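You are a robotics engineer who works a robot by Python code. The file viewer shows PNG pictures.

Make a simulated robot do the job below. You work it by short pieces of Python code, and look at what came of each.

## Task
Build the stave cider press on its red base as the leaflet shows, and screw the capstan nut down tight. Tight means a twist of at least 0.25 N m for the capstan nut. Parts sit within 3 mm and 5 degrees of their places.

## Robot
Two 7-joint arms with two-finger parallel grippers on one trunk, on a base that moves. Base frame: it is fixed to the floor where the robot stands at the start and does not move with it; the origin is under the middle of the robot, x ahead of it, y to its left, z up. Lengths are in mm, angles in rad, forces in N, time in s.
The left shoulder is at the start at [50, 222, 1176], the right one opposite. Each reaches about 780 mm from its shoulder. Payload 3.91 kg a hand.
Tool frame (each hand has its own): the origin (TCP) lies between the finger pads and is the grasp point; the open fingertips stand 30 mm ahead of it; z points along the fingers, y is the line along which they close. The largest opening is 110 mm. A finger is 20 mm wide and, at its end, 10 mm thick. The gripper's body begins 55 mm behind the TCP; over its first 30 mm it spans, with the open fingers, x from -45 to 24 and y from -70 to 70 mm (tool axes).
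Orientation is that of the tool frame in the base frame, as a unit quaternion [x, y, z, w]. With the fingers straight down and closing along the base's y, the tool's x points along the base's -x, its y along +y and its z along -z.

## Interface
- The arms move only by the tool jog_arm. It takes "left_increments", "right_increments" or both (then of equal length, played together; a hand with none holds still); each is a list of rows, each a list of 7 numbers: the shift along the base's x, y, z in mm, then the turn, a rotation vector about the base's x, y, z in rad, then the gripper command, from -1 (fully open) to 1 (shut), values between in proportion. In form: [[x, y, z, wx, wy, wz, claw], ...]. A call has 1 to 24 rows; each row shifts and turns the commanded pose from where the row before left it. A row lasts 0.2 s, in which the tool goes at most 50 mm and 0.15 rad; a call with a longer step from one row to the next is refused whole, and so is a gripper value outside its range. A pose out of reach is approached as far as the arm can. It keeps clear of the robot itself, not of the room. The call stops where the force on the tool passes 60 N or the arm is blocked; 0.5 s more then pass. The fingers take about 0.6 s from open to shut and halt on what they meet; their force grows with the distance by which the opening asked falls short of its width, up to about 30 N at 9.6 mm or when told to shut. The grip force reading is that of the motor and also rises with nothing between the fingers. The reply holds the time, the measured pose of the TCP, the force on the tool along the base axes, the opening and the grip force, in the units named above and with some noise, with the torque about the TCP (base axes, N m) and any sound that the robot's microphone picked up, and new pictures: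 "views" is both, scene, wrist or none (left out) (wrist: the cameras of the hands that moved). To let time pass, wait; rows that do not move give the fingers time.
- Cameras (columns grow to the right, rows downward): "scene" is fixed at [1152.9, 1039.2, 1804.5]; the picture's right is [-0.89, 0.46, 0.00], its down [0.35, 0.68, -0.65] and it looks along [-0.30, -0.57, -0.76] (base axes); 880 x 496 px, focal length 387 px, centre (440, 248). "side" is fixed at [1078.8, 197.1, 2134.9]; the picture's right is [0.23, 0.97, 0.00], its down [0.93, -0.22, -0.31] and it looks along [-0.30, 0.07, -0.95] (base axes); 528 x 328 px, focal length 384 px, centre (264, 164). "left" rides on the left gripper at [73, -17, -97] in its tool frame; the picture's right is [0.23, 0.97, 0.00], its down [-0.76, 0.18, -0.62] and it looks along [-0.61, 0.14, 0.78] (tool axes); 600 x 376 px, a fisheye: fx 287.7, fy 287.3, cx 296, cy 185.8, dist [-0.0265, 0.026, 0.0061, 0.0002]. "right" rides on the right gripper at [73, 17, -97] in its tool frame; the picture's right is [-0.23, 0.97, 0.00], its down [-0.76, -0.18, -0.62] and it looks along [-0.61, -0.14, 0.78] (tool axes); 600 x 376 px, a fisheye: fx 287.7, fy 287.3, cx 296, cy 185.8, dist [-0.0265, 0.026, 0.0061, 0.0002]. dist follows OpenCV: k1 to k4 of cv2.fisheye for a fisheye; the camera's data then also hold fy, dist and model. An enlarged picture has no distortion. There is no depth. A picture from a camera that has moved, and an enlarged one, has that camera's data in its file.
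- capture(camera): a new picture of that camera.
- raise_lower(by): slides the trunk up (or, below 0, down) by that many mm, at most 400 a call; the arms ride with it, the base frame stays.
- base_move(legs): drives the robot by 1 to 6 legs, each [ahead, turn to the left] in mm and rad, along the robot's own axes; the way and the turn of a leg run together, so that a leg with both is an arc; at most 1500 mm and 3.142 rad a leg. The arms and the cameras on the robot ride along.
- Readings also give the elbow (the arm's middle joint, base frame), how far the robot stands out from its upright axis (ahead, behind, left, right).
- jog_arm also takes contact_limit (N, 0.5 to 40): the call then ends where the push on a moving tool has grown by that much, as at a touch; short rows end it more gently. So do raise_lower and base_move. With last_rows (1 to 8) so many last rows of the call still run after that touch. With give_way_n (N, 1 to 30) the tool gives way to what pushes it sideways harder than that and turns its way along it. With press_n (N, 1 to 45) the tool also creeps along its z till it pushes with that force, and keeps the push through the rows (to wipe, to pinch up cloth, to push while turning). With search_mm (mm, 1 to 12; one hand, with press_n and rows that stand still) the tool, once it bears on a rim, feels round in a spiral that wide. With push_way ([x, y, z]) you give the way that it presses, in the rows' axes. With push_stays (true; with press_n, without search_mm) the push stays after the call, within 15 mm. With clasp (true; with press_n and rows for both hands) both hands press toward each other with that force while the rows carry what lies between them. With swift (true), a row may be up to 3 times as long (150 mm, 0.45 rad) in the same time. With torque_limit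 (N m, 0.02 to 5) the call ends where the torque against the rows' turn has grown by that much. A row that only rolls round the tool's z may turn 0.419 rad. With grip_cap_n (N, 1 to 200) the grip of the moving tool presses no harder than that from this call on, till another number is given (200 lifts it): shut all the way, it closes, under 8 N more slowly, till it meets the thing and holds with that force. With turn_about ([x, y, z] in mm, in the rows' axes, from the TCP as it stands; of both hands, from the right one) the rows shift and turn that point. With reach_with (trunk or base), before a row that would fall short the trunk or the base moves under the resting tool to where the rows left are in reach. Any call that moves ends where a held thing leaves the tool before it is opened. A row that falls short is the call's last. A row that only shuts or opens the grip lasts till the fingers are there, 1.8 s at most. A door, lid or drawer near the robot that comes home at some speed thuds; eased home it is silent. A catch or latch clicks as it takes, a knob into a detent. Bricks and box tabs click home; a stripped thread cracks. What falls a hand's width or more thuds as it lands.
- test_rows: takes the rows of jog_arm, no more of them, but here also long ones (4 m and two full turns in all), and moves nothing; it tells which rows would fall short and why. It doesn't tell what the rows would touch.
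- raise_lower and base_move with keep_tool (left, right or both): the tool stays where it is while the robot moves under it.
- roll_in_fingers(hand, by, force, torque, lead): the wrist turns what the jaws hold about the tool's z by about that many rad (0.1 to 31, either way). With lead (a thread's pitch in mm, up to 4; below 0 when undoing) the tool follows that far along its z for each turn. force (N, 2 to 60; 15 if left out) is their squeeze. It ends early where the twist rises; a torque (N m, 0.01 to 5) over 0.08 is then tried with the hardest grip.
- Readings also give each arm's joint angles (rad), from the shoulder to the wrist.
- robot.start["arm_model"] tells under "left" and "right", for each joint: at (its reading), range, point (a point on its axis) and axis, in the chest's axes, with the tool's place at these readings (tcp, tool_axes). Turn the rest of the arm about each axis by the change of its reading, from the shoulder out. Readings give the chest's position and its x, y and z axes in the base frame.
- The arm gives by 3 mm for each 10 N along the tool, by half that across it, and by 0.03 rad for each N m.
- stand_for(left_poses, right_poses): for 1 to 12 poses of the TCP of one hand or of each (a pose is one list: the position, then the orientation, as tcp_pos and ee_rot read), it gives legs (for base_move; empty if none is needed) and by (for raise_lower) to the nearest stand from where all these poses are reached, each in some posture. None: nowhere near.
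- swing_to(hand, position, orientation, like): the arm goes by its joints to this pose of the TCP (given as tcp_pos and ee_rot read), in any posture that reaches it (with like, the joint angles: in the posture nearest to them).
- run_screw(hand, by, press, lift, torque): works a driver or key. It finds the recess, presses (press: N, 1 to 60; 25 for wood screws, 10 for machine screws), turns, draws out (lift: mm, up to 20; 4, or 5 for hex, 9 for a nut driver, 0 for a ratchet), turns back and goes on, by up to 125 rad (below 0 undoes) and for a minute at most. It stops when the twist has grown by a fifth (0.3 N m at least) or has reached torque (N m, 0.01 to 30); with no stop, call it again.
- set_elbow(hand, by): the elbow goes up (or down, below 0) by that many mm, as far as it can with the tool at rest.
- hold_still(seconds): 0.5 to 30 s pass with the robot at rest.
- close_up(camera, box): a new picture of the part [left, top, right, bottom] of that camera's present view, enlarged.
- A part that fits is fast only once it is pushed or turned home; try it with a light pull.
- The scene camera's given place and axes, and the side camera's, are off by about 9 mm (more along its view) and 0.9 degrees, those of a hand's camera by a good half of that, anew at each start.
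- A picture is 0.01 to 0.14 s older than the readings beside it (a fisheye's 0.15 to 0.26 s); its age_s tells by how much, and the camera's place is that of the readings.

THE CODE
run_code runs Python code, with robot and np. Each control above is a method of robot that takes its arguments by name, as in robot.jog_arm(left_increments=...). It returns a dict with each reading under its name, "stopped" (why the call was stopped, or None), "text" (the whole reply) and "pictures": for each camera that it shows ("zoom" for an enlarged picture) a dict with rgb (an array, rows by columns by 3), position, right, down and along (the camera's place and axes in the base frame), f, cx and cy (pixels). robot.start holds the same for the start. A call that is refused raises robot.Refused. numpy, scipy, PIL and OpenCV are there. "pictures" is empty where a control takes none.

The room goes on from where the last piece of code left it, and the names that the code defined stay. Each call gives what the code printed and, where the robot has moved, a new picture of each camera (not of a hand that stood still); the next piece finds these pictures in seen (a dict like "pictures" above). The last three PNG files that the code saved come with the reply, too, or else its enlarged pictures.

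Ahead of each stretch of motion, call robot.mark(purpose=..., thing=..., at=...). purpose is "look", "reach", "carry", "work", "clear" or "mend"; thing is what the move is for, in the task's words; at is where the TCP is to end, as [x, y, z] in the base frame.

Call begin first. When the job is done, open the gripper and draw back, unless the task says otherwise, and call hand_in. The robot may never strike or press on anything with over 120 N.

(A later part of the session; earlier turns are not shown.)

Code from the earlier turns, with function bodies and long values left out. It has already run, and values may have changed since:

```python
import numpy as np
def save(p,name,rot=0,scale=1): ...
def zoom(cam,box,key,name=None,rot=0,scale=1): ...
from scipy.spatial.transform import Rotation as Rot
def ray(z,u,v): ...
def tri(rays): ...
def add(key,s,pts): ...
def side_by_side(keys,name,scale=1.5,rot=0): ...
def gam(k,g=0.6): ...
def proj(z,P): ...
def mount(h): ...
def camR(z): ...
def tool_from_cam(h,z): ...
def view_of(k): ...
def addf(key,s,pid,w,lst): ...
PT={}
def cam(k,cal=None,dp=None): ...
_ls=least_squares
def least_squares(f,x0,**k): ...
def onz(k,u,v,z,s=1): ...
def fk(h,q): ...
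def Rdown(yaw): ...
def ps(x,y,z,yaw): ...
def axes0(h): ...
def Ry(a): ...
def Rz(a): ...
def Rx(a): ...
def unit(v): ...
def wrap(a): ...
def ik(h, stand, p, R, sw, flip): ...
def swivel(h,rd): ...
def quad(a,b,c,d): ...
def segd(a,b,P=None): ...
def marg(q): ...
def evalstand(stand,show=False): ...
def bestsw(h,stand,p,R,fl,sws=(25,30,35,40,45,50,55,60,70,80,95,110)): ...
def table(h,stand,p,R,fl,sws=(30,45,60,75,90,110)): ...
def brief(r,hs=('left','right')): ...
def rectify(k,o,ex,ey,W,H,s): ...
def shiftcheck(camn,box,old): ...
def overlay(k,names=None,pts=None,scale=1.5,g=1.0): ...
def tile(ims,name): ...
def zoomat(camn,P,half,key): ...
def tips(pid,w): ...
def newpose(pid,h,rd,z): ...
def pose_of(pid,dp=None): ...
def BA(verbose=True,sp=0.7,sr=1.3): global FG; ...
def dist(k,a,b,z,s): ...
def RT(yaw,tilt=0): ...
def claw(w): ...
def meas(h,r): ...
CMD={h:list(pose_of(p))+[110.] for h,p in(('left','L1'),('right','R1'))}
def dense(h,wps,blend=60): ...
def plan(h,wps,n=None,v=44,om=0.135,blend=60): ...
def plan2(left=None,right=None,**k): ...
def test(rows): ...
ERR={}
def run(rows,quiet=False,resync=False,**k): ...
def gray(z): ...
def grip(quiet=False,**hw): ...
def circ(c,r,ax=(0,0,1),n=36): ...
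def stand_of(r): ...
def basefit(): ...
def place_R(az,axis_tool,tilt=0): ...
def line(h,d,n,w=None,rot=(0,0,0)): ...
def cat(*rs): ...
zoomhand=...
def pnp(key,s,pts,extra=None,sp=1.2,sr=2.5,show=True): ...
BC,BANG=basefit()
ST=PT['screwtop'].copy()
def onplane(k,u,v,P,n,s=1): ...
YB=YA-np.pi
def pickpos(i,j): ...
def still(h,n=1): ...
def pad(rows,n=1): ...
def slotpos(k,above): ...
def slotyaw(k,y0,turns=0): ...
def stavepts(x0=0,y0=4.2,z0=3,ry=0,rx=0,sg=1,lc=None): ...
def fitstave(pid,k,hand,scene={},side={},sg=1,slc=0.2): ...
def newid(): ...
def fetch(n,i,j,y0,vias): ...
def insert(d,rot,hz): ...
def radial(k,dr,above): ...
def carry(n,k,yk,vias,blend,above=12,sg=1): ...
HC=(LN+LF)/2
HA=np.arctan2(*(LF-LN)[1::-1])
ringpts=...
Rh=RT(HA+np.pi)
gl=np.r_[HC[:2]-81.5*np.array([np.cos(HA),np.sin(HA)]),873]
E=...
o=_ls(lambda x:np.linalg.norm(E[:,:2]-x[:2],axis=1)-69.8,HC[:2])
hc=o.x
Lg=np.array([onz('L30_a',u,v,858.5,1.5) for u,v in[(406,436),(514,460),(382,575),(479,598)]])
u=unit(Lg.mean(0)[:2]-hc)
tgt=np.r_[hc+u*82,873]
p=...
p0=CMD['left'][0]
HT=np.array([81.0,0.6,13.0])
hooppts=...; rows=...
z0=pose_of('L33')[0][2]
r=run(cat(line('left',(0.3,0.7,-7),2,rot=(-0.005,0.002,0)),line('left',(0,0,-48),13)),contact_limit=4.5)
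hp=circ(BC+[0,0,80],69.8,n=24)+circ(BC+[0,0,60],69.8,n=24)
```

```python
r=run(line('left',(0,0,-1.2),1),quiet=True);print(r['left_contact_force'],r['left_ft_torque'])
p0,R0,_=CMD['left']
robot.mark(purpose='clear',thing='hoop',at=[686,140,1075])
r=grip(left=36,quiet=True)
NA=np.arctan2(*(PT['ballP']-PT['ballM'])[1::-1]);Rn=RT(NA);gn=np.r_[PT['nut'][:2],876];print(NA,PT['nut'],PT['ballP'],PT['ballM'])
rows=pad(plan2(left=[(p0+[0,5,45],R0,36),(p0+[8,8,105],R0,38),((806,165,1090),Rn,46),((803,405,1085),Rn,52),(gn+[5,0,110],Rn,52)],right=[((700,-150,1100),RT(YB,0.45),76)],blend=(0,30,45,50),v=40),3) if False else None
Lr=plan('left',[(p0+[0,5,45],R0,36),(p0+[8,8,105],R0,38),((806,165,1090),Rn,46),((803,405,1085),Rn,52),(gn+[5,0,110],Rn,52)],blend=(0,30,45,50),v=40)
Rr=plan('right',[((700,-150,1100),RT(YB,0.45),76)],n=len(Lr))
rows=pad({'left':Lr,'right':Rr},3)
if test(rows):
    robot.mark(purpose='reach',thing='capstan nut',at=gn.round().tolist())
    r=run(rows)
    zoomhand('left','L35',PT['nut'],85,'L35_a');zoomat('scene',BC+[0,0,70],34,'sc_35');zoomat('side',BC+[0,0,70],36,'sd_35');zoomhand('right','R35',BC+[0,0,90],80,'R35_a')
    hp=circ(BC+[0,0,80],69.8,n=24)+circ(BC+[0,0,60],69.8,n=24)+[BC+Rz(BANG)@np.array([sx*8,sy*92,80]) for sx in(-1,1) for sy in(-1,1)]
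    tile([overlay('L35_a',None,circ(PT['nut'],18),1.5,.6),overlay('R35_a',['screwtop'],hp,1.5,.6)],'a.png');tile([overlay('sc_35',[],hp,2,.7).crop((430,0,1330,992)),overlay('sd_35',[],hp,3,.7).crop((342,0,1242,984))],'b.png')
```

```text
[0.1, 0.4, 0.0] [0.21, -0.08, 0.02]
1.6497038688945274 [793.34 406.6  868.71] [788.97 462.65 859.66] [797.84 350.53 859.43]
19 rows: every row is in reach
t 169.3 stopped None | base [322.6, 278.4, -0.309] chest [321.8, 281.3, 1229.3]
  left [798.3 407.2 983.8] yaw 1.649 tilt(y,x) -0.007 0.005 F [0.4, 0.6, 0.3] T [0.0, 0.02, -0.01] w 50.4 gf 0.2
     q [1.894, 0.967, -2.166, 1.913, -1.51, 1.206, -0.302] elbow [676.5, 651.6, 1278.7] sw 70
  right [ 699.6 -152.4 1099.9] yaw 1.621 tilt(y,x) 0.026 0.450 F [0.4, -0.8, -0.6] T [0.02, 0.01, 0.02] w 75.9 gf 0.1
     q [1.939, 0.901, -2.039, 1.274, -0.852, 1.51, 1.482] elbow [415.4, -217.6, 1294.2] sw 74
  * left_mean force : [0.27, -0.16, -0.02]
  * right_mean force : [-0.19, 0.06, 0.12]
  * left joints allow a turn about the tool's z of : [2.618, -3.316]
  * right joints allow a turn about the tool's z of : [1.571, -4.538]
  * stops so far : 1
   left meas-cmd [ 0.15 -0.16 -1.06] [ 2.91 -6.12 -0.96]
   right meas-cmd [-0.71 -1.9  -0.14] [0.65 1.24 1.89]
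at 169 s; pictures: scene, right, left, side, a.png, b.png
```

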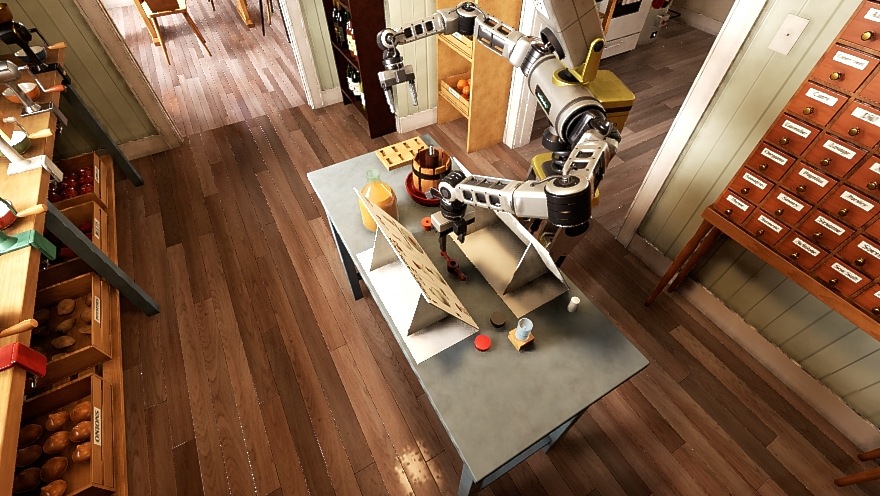

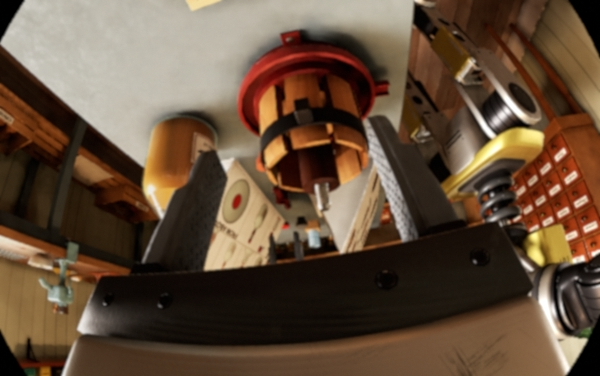

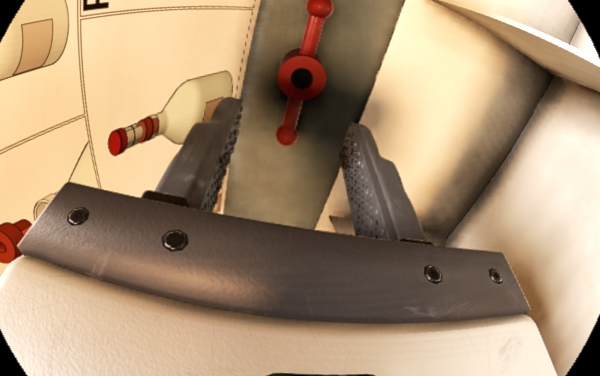

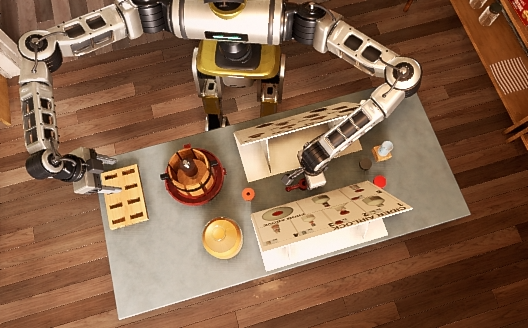

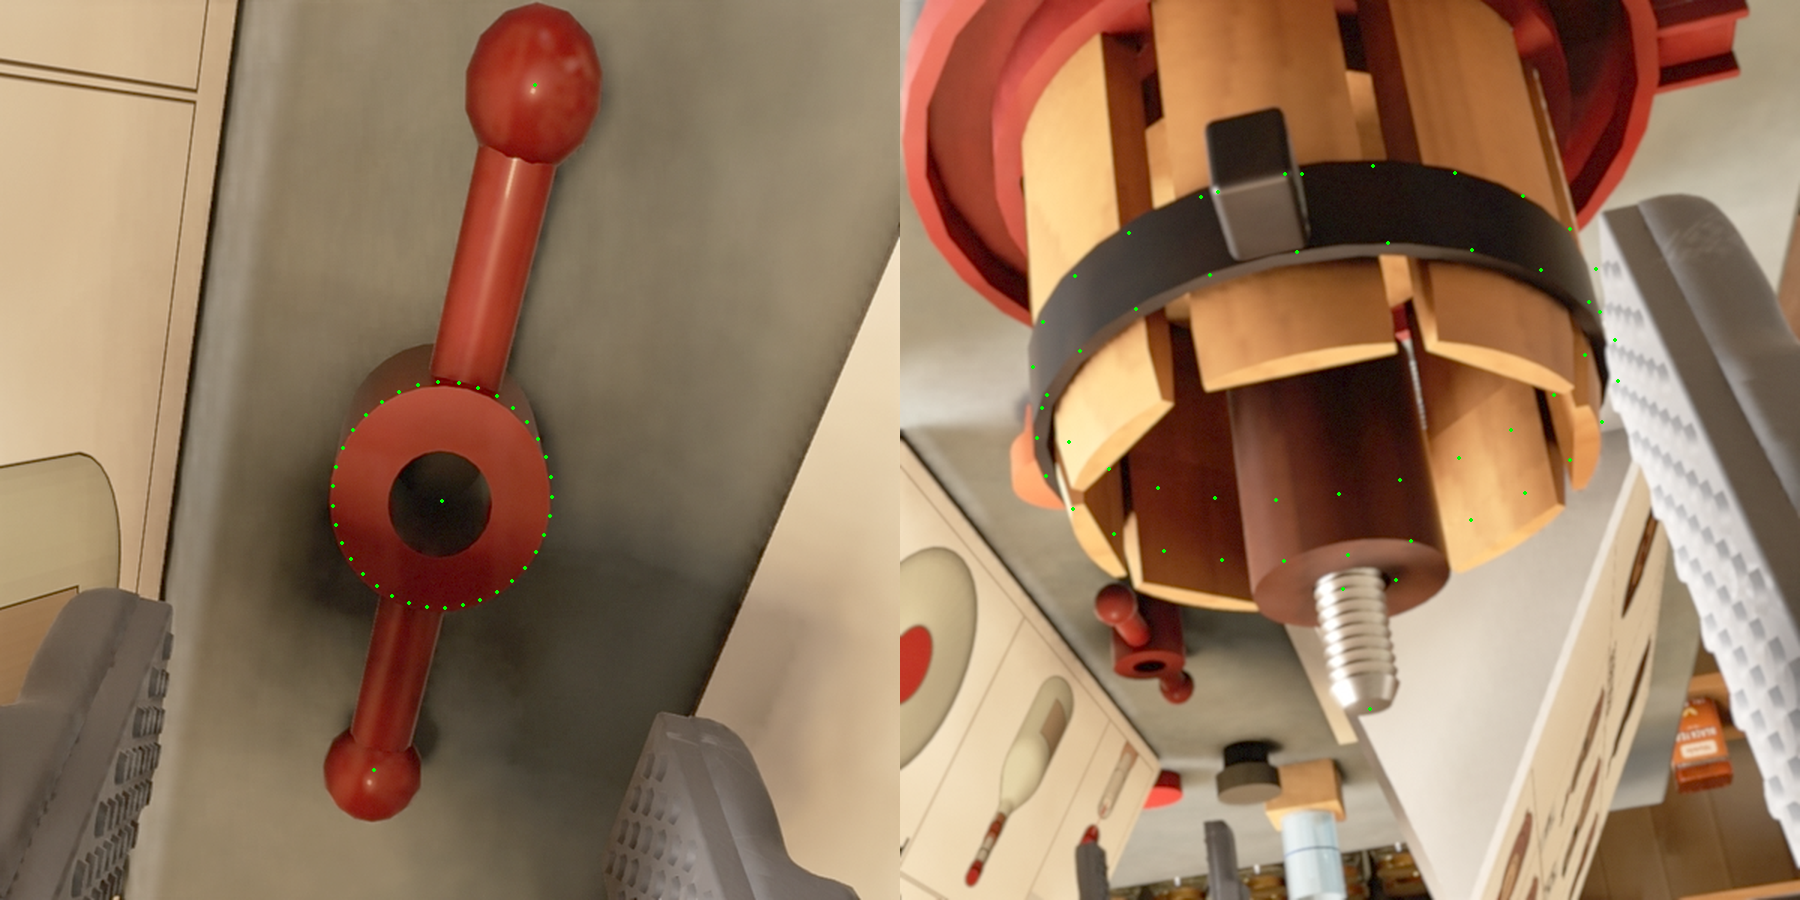

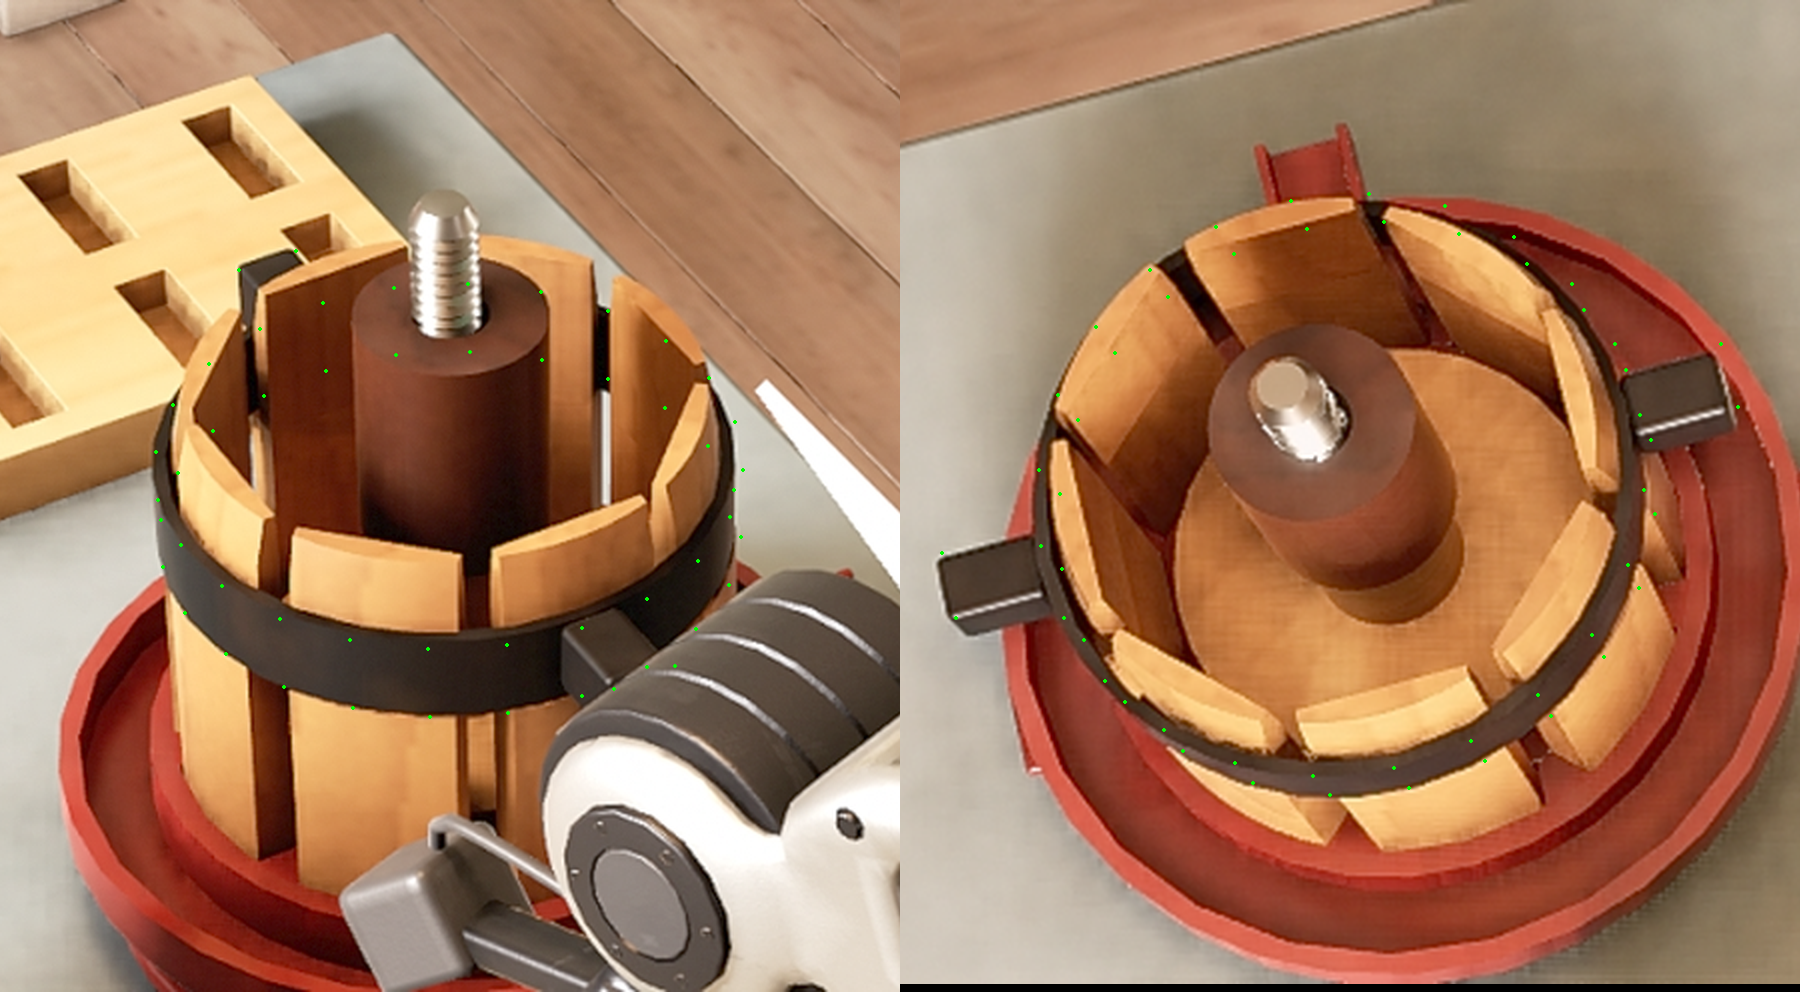

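```python
nt=onz('L35_a',440,503.5,PT['nut'][2],1.5);print(nt)
r=robot.set_elbow(hand='left',by=30);brief(r,['left'])
p,R=meas('left',r);CMD['left'][0]=(p+pose_of('L35')[0])/2;CMD['left'][1]=Rot.from_matrix([R,pose_of('L35')[1],CMD['left'][1]]).mean().as_matrix()
gn=np.r_[nt[:2],876]
rows={'left':plan('left',[(gn+[0,0,40],Rn,50),(gn,Rn,50)],blend=25,v=26)}
if test(rows):
    r=run(rows)
    if not r['stopped']:
        r=run(pad({'left':[[0,0,0,0,0,0,1.]]},1))
        zoomhand('left','L36',PT['nut'],110,'L36_a');overlay('L36_a',None,circ(PT['nut'],18),1.5,.6).save('a.png')
```

```text
[793.62 407.01 868.71]
t 170.2 stopped None | base [322.6, 278.4, -0.309] chest [322.6, 281.0, 1230.8]
  left [798.3 407.1 984.2] yaw 1.649 tilt(y,x) -0.007 0.002 F [0.1, 0.0, -0.7] T [0.01, 0.01, 0.02] w 50.4 gf 0.1
     q [2.03, 0.899, -2.354, 1.913, -1.433, 1.094, -0.314] elbow [679.6, 636.6, 1305.1] sw 63
  * stops so far : 1
7 rows: every row is in reach
t 171.9 stopped None | base [322.6, 278.4, -0.309] chest [322.8, 281.2, 1228.6]
  left [791.9 407.6 877.7] yaw 1.651 tilt(y,x) 0.001 -0.001 F [0.3, -0.4, -0.3] T [0.03, 0.01, 0.01] w 50.4 gf 0.0
     q [1.62, 0.894, -2.197, 1.799, -1.682, 0.991, -0.253] elbow [696.4, 627.8, 1226.2] sw 66
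  * left joints allow a turn about the tool's z of : [2.618, -3.316]
  * stops so far : 1
   left meas-cmd [-1.99  0.54  1.87] [-1.61  1.97  2.15]
t 172.7 stopped None | base [322.6, 278.4, -0.309] chest [322.8, 281.2, 1228.6]
  left [792.2 407.5 878. ] yaw 1.651 tilt(y,x) -0.001 -0.001 F [0.8, -0.3, -0.6] T [-0.04, 0.05, -0.01] w 33.9 gf 30.3
     q [1.621, 0.894, -2.197, 1.799, -1.682, 0.991, -0.253] elbow [696.4, 627.8, 1226.2] sw 66
  * left_mean force : [0.32, 0.07, 0.32]
  * right_mean force : [-0.21, 0.16, -0.02]
  * left joints allow a turn about the tool's z of : [2.618, -3.316]
  * stops so far : 1
   left meas-cmd [-1.69  0.49  2.2 ] [-1.63 -0.06  2.21]
at 173 s; pictures: scene, left, side, a.png
```

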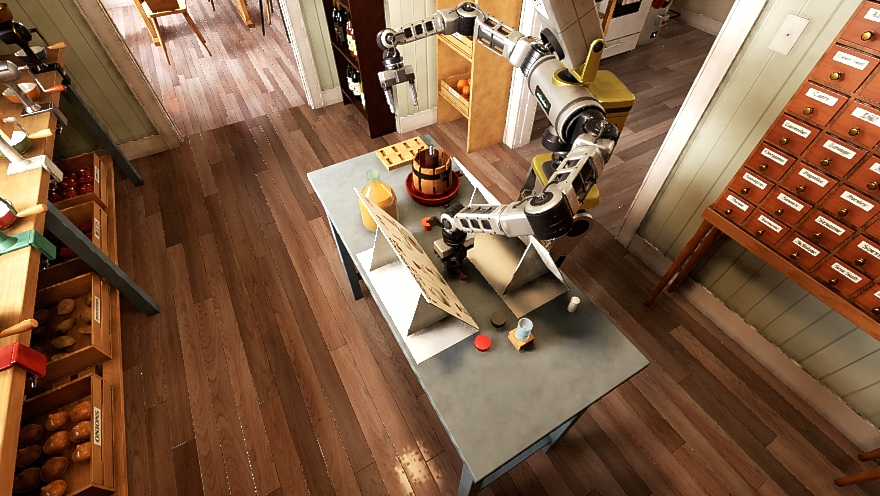

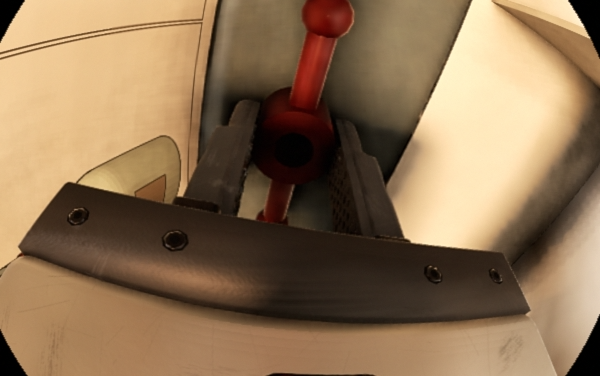

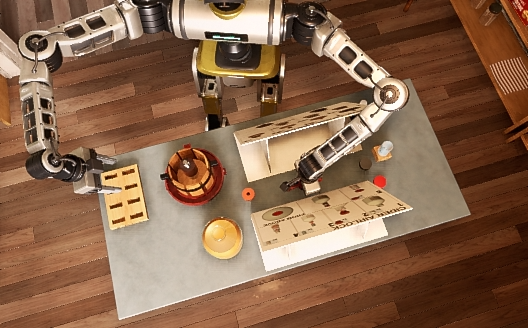

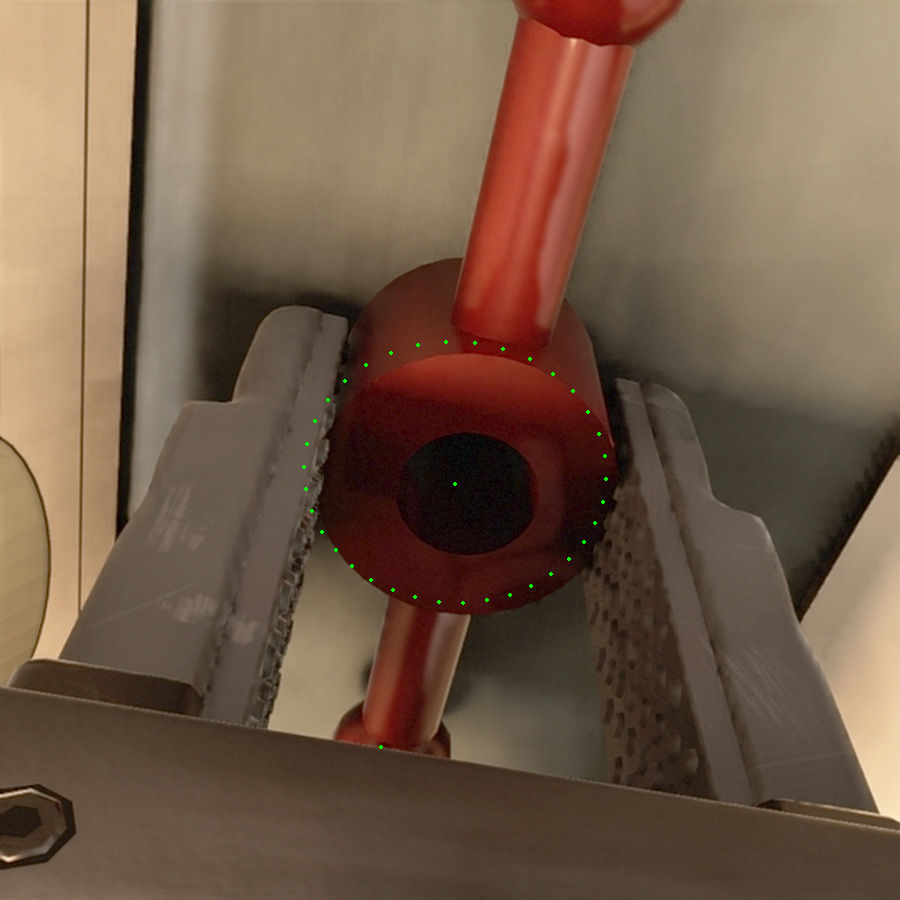

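```python
p,R=pose_of('L36');NT=R.T@(onz('L36_a',468,495,PT['nut'][2],1.5)-p);print('nut top in tool',NT)
CMD['left'][0]=(p+CMD['left'][0])/2
YS=4.25;Rs=RT(YS);hov=ST+[0,0,10+28]-Rs@NT
rows=pad({'left':plan('left',[(gn+[0,0,50],Rn,0),((803,400,1095),Rn,0),((803,170,1118),RT(2.9),0),(hov+[8,8,28],RT(YS-0.1),0),(hov,Rs,0)],blend=(0,50,50,15),v=40,om=0.148)},3)
if test(rows):
    robot.mark(purpose='carry',thing='capstan nut onto the screw',at=(hov-[0,0,13]).round().tolist())
    r=run(rows)
    def nutpts(pid):
        p,R=pose_of(pid);c=p+R@NT;a=R[:,2];return circ(c,18,a,24)+circ(c+28*a,18,a,24)+[c+9.2*a+s*56.2*R[:,0] for s in(-1,1)]
    zoomhand('left','L37',ST,105,'L37_a');zoomat('scene',ST+[0,0,10],19,'sc_37');zoomhand('right','R37',ST+[0,0,5],50,'R37_a')
    pp=nutpts('L37')+circ(ST-[0,0,6],8,n=12)+circ(ST-[0,0,25],8,n=12)+ringpts()
    tile([overlay('L37_a',[],pp,1.5,.7),overlay('R37_a',[],pp,1.5,.7)],'a.png');overlay('sc_37',[],pp,1.6,.7).save('b.png')
```

```text
nut top in tool [-0.07  0.4   9.48]
28 rows: every row is in reach
t 178.8 stopped None | base [322.6, 278.4, -0.309] chest [323.5, 281.1, 1229.9]
  left [ 687.    52.1 1085.9] yaw -2.034 tilt(y,x) -0.003 -0.001 F [0.4, -0.1, -2.2] T [0.0, 0.03, 0.02] w 33.9 gf 30.0
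     q [2.101, -0.215, -2.094, 1.272, -0.84, 1.206, 2.616] elbow [656.8, 326.0, 1365.1] sw 44
  * left_mean force : [0.03, 0.32, -2.52]
  * right_mean force : [0.17, 0.24, 0.22]
  * left joints allow a turn about the tool's z of : [5.76, -0.524]
  * stops so far : 1
   left meas-cmd [-0.89  0.53 -0.34] [ 0.77 -3.96 -1.4 ]
at 179 s; pictures: scene, left, side, a.png, b.png
```

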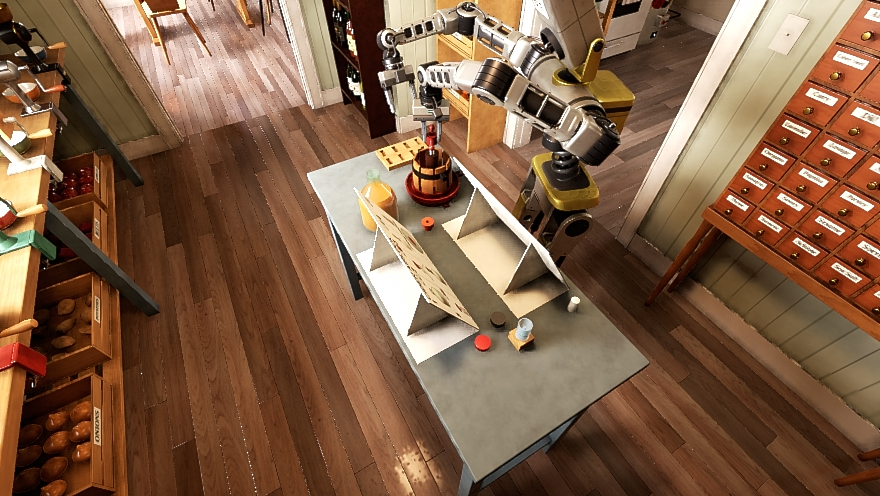

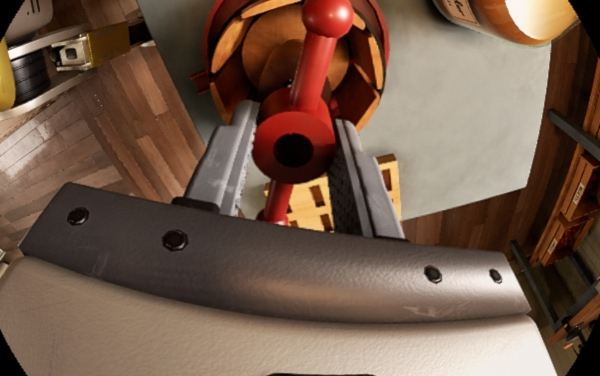

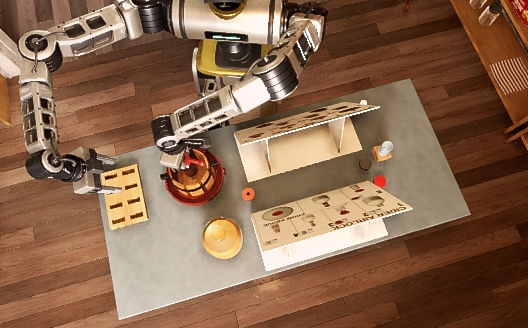

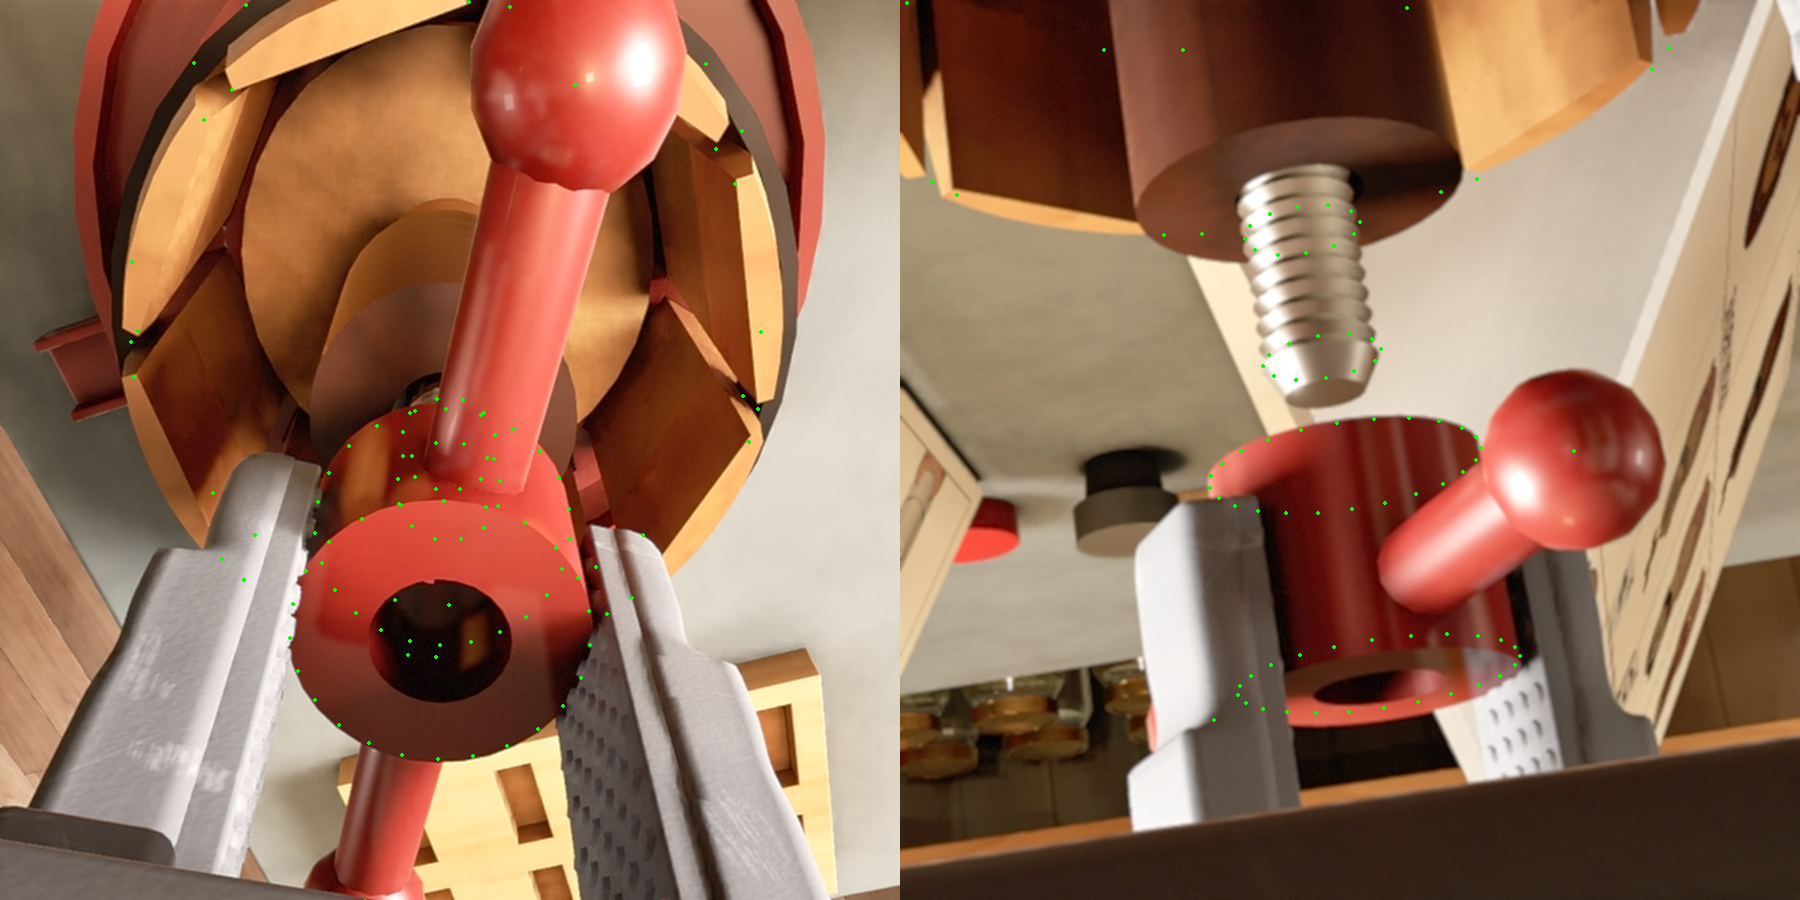

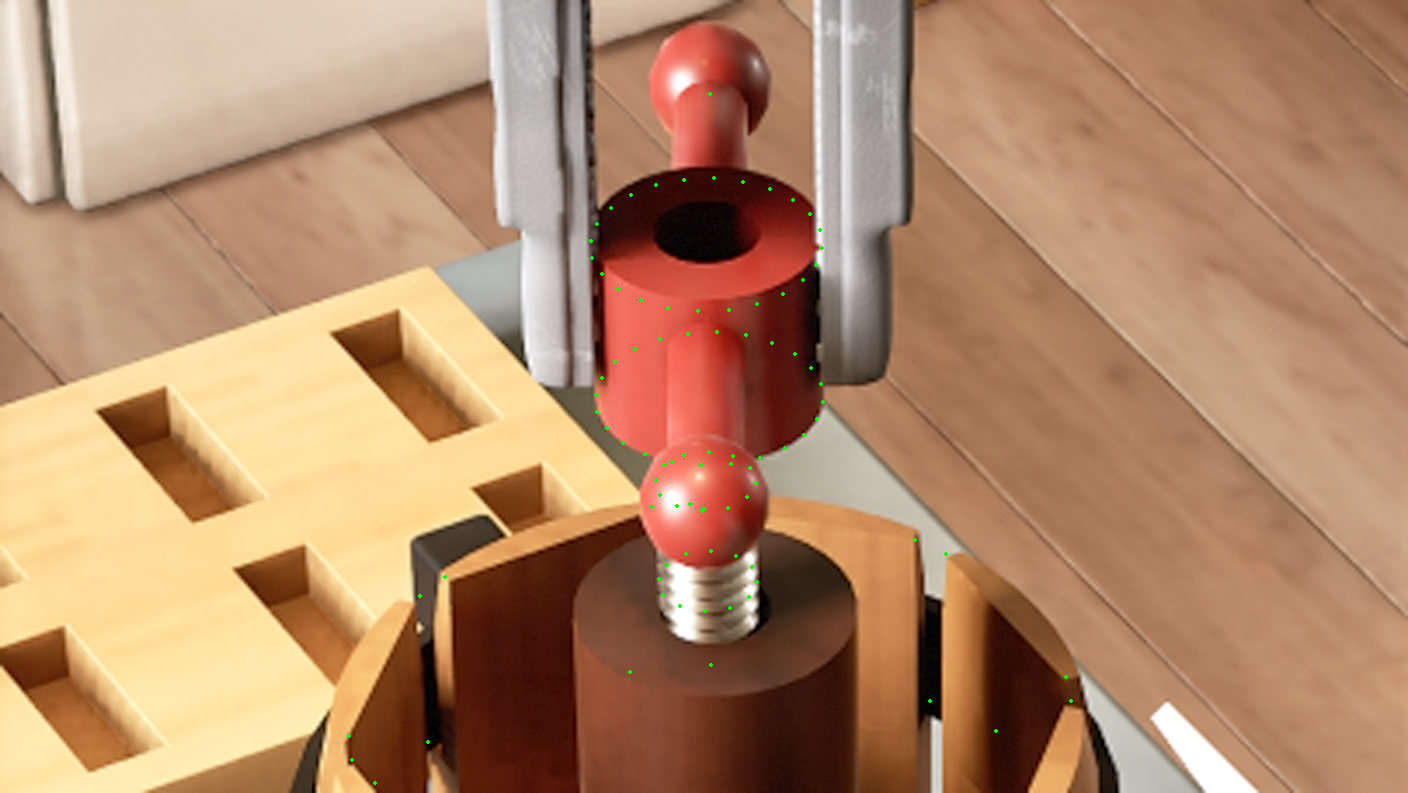

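```python
z0=pose_of('L37')[0][2]
r=run(cat(line('left',(1.0,-0.4,-7),2,rot=(0,0.003,0)),line('left',(0,0,-36),12)),contact_limit=6)
print('went',z0-CMD['left'][0][2])
def looknut(n):
    zoomat('scene',ST+[0,0,-5],19,'sc_%d'%n);zoomhand('right','R%d'%n,ST+[0,0,-5],50,'R%d_a'%n)
    pp=[ST-[0,0,d] for d in(0,10,20,30)]
    tile([overlay('sc_%d'%n,[],pp,1.4,.7).crop((216,0,1016,694)),overlay('R%d_a'%n,[],pp,1.16,.7).rotate(180)],'a.png')
looknut(38)
```

```text
t 181.6 stopped stopped in row 12 (left hand): the force on the tool changed by as much as was asked; the commanded pose now lies on the row's line, as far along as the tool got | base [322.6, 278.4, -0.309] chest [323.3, 281.1, 1229.8]
  left [ 687.6   53.1 1057.4] yaw -2.034 tilt(y,x) -0.002 0.001 F [-0.8, 0.4, -1.3] T [0.04, 0.0, -0.02] w 33.9 gf 30.1
     q [2.053, -0.23, -2.129, 1.276, -0.864, 1.157, 2.625] elbow [659.9, 318.1, 1350.5] sw 44
  * left joints allow a turn about the tool's z of : [5.76, -0.524]
  * stops so far : 1
  * stopped in row 12 (left hand) : the force on the tool changed by as much as was asked; the commanded pose now lies on the row's line, as far along as the tool got
   left meas-cmd [-1.02  1.2  15.23] [ 1.18 -4.43 -1.94]
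went 27.433542883428345
at 182 s; pictures: scene, left, side, a.png
```

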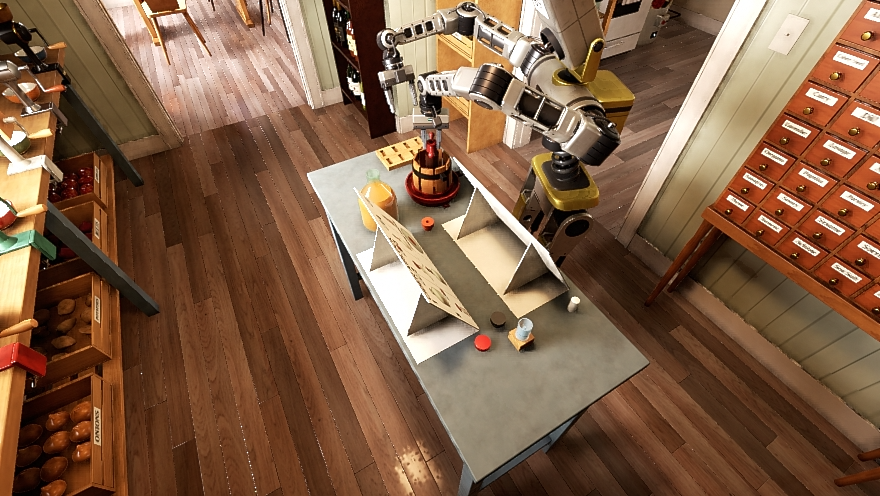

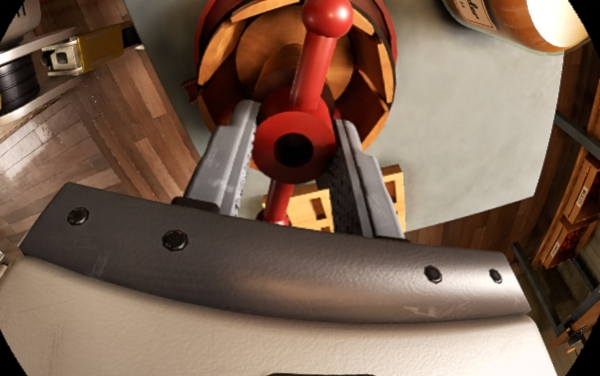

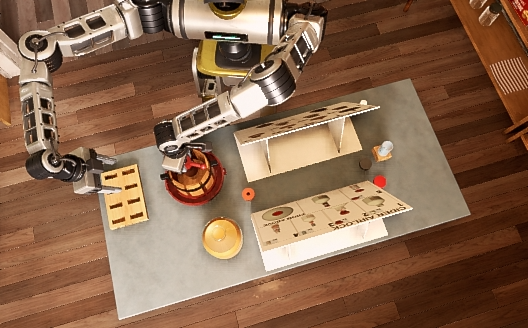

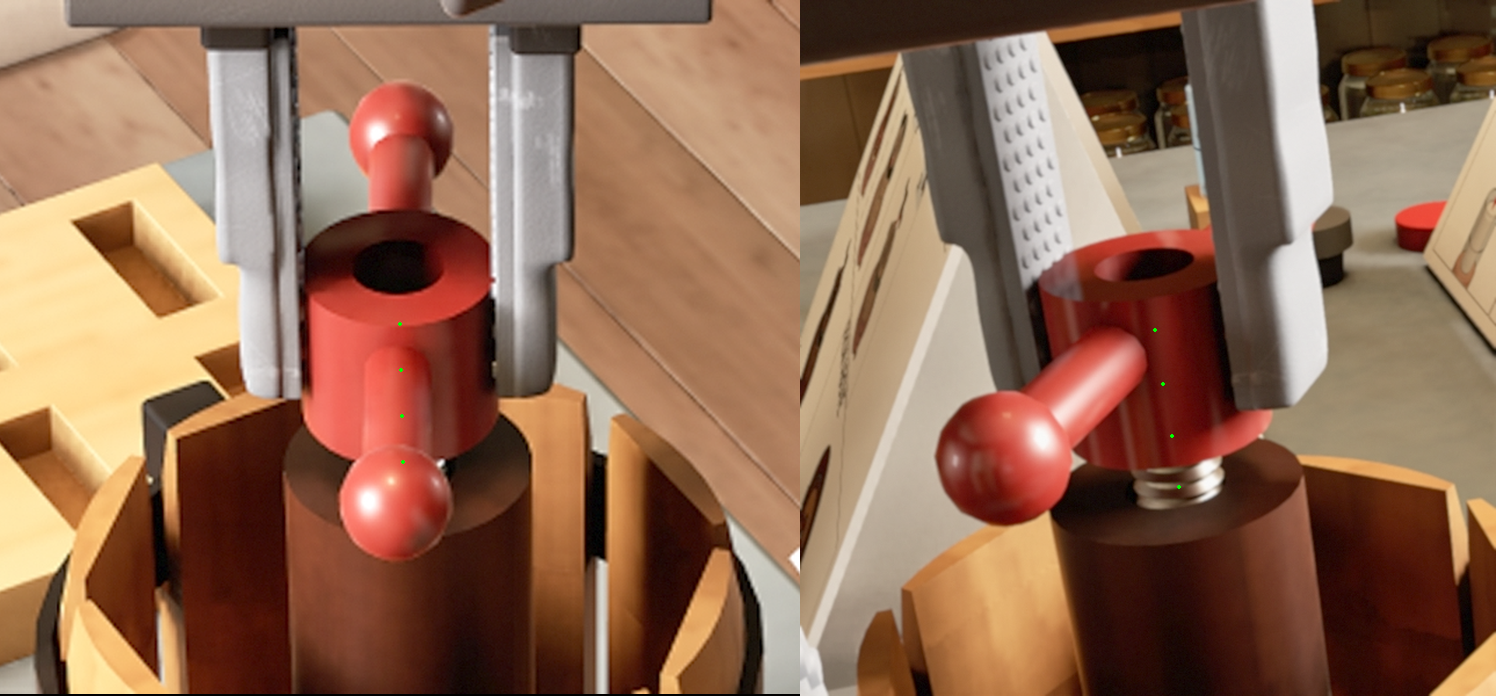

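```python
robot.mark(purpose='work',thing='capstan nut, screwed down',at=[688,52,1045])
def turnrows(tot,step=0.36,w=0):
    s=np.sign(tot);n=int(np.ceil(abs(tot)/step+1));pr=np.ones(n);pr[0]=pr[-1]=.5;pr=pr/pr.sum()*tot
    return {'left':[[0,0,0,0,0,float(a),claw(w)] for a in pr]}
z0=CMD['left'][0][2]
rows=turnrows(-5.4,0.3)
if test(rows):
    r=run(rows,press_n=4,torque_limit=0.25,resync=True);print('sank',z0-CMD['left'][0][2]);looknut(39)
```

```text
20 rows: every row is in reach
t 186.0 stopped None | base [322.6, 278.4, -0.309] chest [323.2, 281.3, 1229.9]
  left [ 688.3   50.9 1055. ] yaw -1.153 tilt(y,x) 0.001 0.003 F [0.5, 0.2, 1.7] T [0.02, 0.02, 0.07] w 33.9 gf 30.4
     q [1.688, -0.11, -1.663, 1.272, -1.428, 1.506, -2.615] elbow [699.2, 338.5, 1262.7] sw 81
  * left joints allow a turn about the tool's z of : [0.349, -5.76]
  * stops so far : 1
   left meas-cmd [ 0.68 -1.1  -3.26] [ 0.27  0.8  -0.69]
sank 3.25940003853907
at 186 s; pictures: scene, left, side, a.png
```

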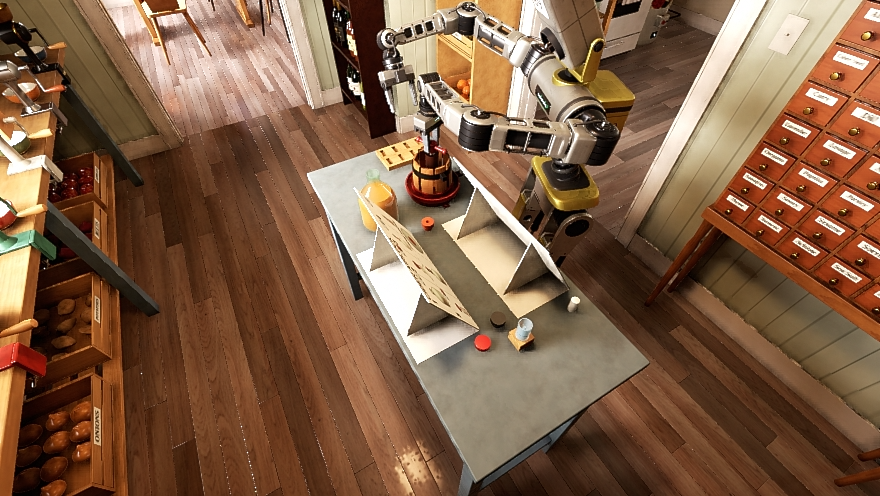

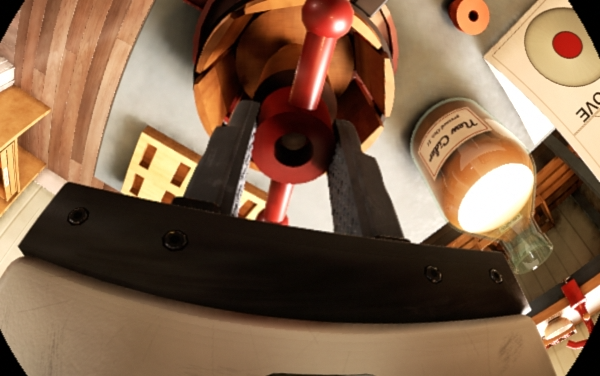

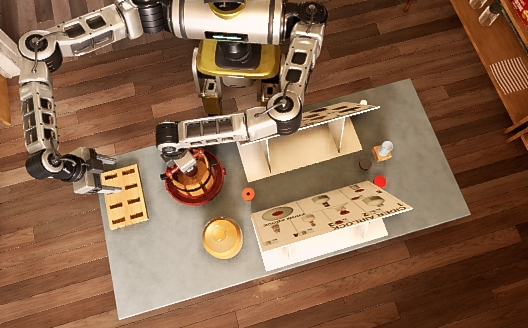

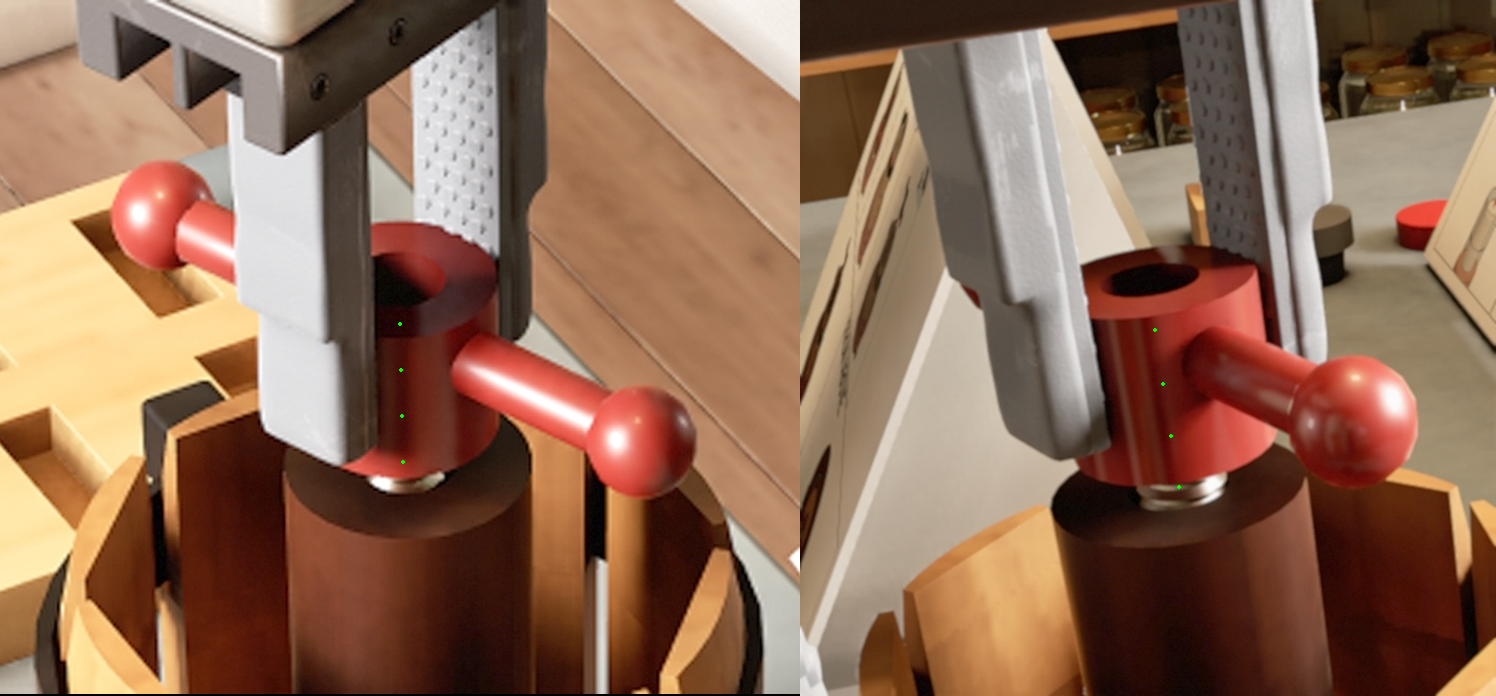

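```python
def edge_z(key,rad,pts,s,rot=False,off=0):
    c=cam(key);out=[]
    for u,v in pts:
        u=(u+off)/s;v=v/s
        if rot:u,v=600-u,600-v
        p,d=ray(c,u,v);q=p[:2]-ST[:2];a=d[:2]@d[:2];b=q@d[:2];t=(-b-np.sqrt(b*b-a*(q@q-rad*rad)))/a;out.append(p[2]+t*d[2])
    return np.array(out)
print('R nut bottom',edge_z('R39_a',18,[(1135,486),(1170,485),(1210,478)],1.16,True,-800),'before',edge_z('R38_a',18,[(1135,471),(1170,470)],1.16,True,-800))
print('R nut top',edge_z('R39_a',18,[(1120,319),(1160,316)],1.16,True,-800),'before',edge_z('R38_a',18,[(1120,302),(1160,299)],1.16,True,-800))
print('R block top',edge_z('R39_a',23,[(1140,547),(1180,545),(1220,537)],1.16,True,-800))
print('S block top',edge_z('sc_39',23,[(408,537)],1.4,off=216),'nut bottom',edge_z('sc_39',18,[(402,478)],1.4,off=216),'nut top',edge_z('sc_39',18,[(398,337)],1.4,off=216),'before',edge_z('sc_38',18,[(398,324)],1.4,off=216))
zoomhand('right','R39',ST+[0,0,-22],22,'R39_b');overlay('R39_b',[],circ([*ST[:2],1007.7],23)+circ([*ST[:2],1017],18),1.5,.6).rotate(180).save('a.png')
```

```text
R nut bottom [1016.91 1016.79 1016.6 ] before [1019.67 1019.48]
R nut top [1046.95 1046.75] before [1049.83 1049.57]
R block top [1007.97 1007.88 1007.89]
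S block top [1008.21] nut bottom [1017.54] nut top [1047.84] before [1050.57]
at 186 s; pictures: a.png
```

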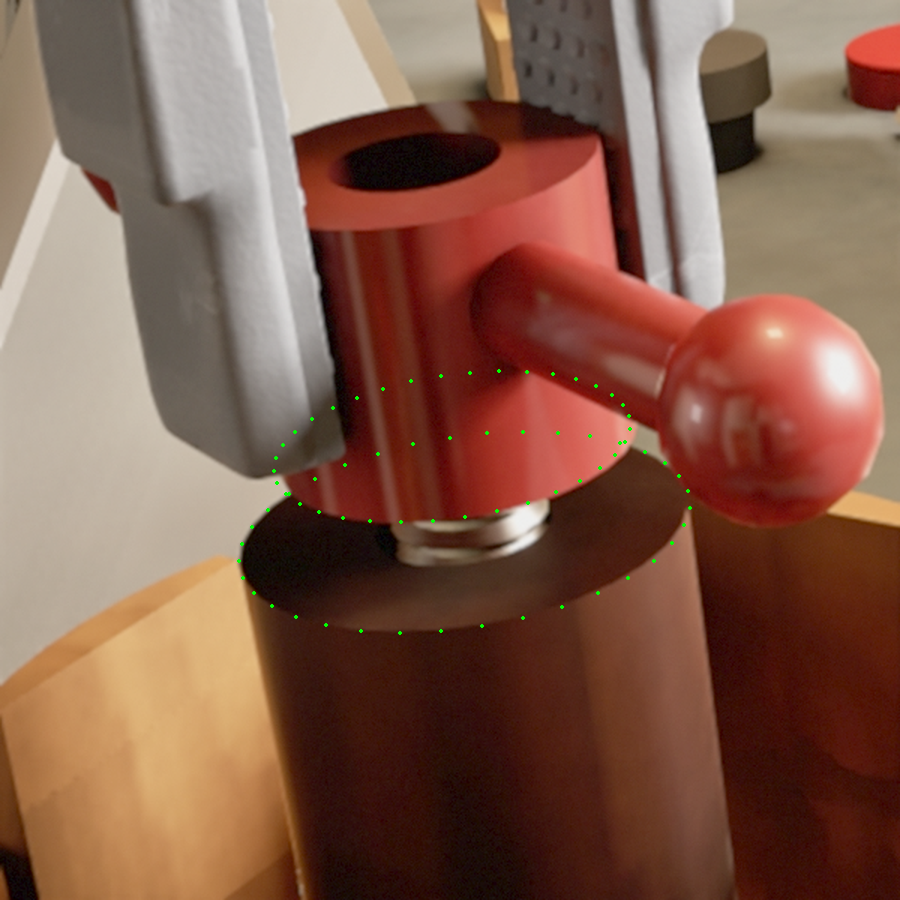

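```python
AX=np.array([688.2,51.7]);RC=40.5
p0,R0,_=CMD['left'];yaw=-1.153;arm=1.989;a0=arm+1.0
def onc(a,z,rad=RC):return np.r_[AX+rad*np.array([np.cos(a),np.sin(a)]),z]
r=grip(left=46,quiet=True,resync=True);p0=CMD['left'][0];print(p0)
r=run(pad({'left':plan('left',[(p0+[0,0,28],RT(yaw),46),(onc(a0,1091,8),RT(yaw+0.1),40),(onc(a0,1089,39),RT(yaw+0.3),0)],blend=(0,5),v=22)},1),quiet=True);yaw+=0.3
print('w',r['left_gripper_width'],ERR['left'])
def spin(a0,tot,z0,dyaw,step=0.3):
    n=int(np.ceil(tot/step+1));pr=np.ones(n);pr[0]=pr[-1]=.5;f=np.r_[0,np.cumsum(pr)]/pr.sum()
    P=np.array([CMD['left'][0]]+[onc(a0-tot*x,z0-3*tot*x/(2*np.pi)) for x in f[1:]])
    return {'left':[list(map(float,np.r_[P[i+1]-P[i],0,0,dyaw*(f[i+1]-f[i]),1.])) for i in range(n)]}
if r['left_gripper_width']<3:
    r=run({'left':plan('left',[(onc(a0,1058,39),RT(yaw+0.1),0)],v=20)},quiet=True);yaw+=0.1;print(r['left_contact_force'],ERR['left'])
    if np.linalg.norm(r['left_contact_force'])<3:
        rows=spin(a0,6.8,1058,1.6)
        if test(rows):
            r=run(rows);yaw+=1.6;a1=a0-6.8;looknut(40)
            zoomhand('right','R40',ST+[0,0,-22],22,'R40_b');overlay('R40_b',[],circ([*ST[:2],1007.7],23)+circ([*ST[:2],1014],18),1.5,.6).rotate(180).save('b.png')
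```

```text
[ 688.7    51.62 1054.53]
w 0.1 (array([0.96, 1.19, 0.32]), array([-1.43, -0.41,  4.53]))
[-0.1, -0.1, -0.1] (array([ 0.78, -0.62,  0.03]), array([-0.58, -3.16,  3.51]))
24 rows: every row is in reach
t 194.9 stopped None | base [322.6, 278.4, -0.309] chest [323.8, 281.3, 1229.7]
  left [ 654.9   76.5 1055.6] yaw 0.851 tilt(y,x) -0.002 -0.005 F [0.6, -0.5, 0.3] T [-0.01, 0.02, 0.0] w 0.1 gf 21.5
     q [1.785, -0.044, -1.754, 1.504, -1.344, 1.393, -0.473] elbow [702.9, 357.1, 1291.0] sw 74
  * left joints allow a turn about the tool's z of : [2.443, -3.84]
  * stops so far : 1
   left meas-cmd [-2.   -0.52  0.5 ] [-5.06 -2.76  5.27]
at 195 s; pictures: scene, left, side, a.png, b.png
```

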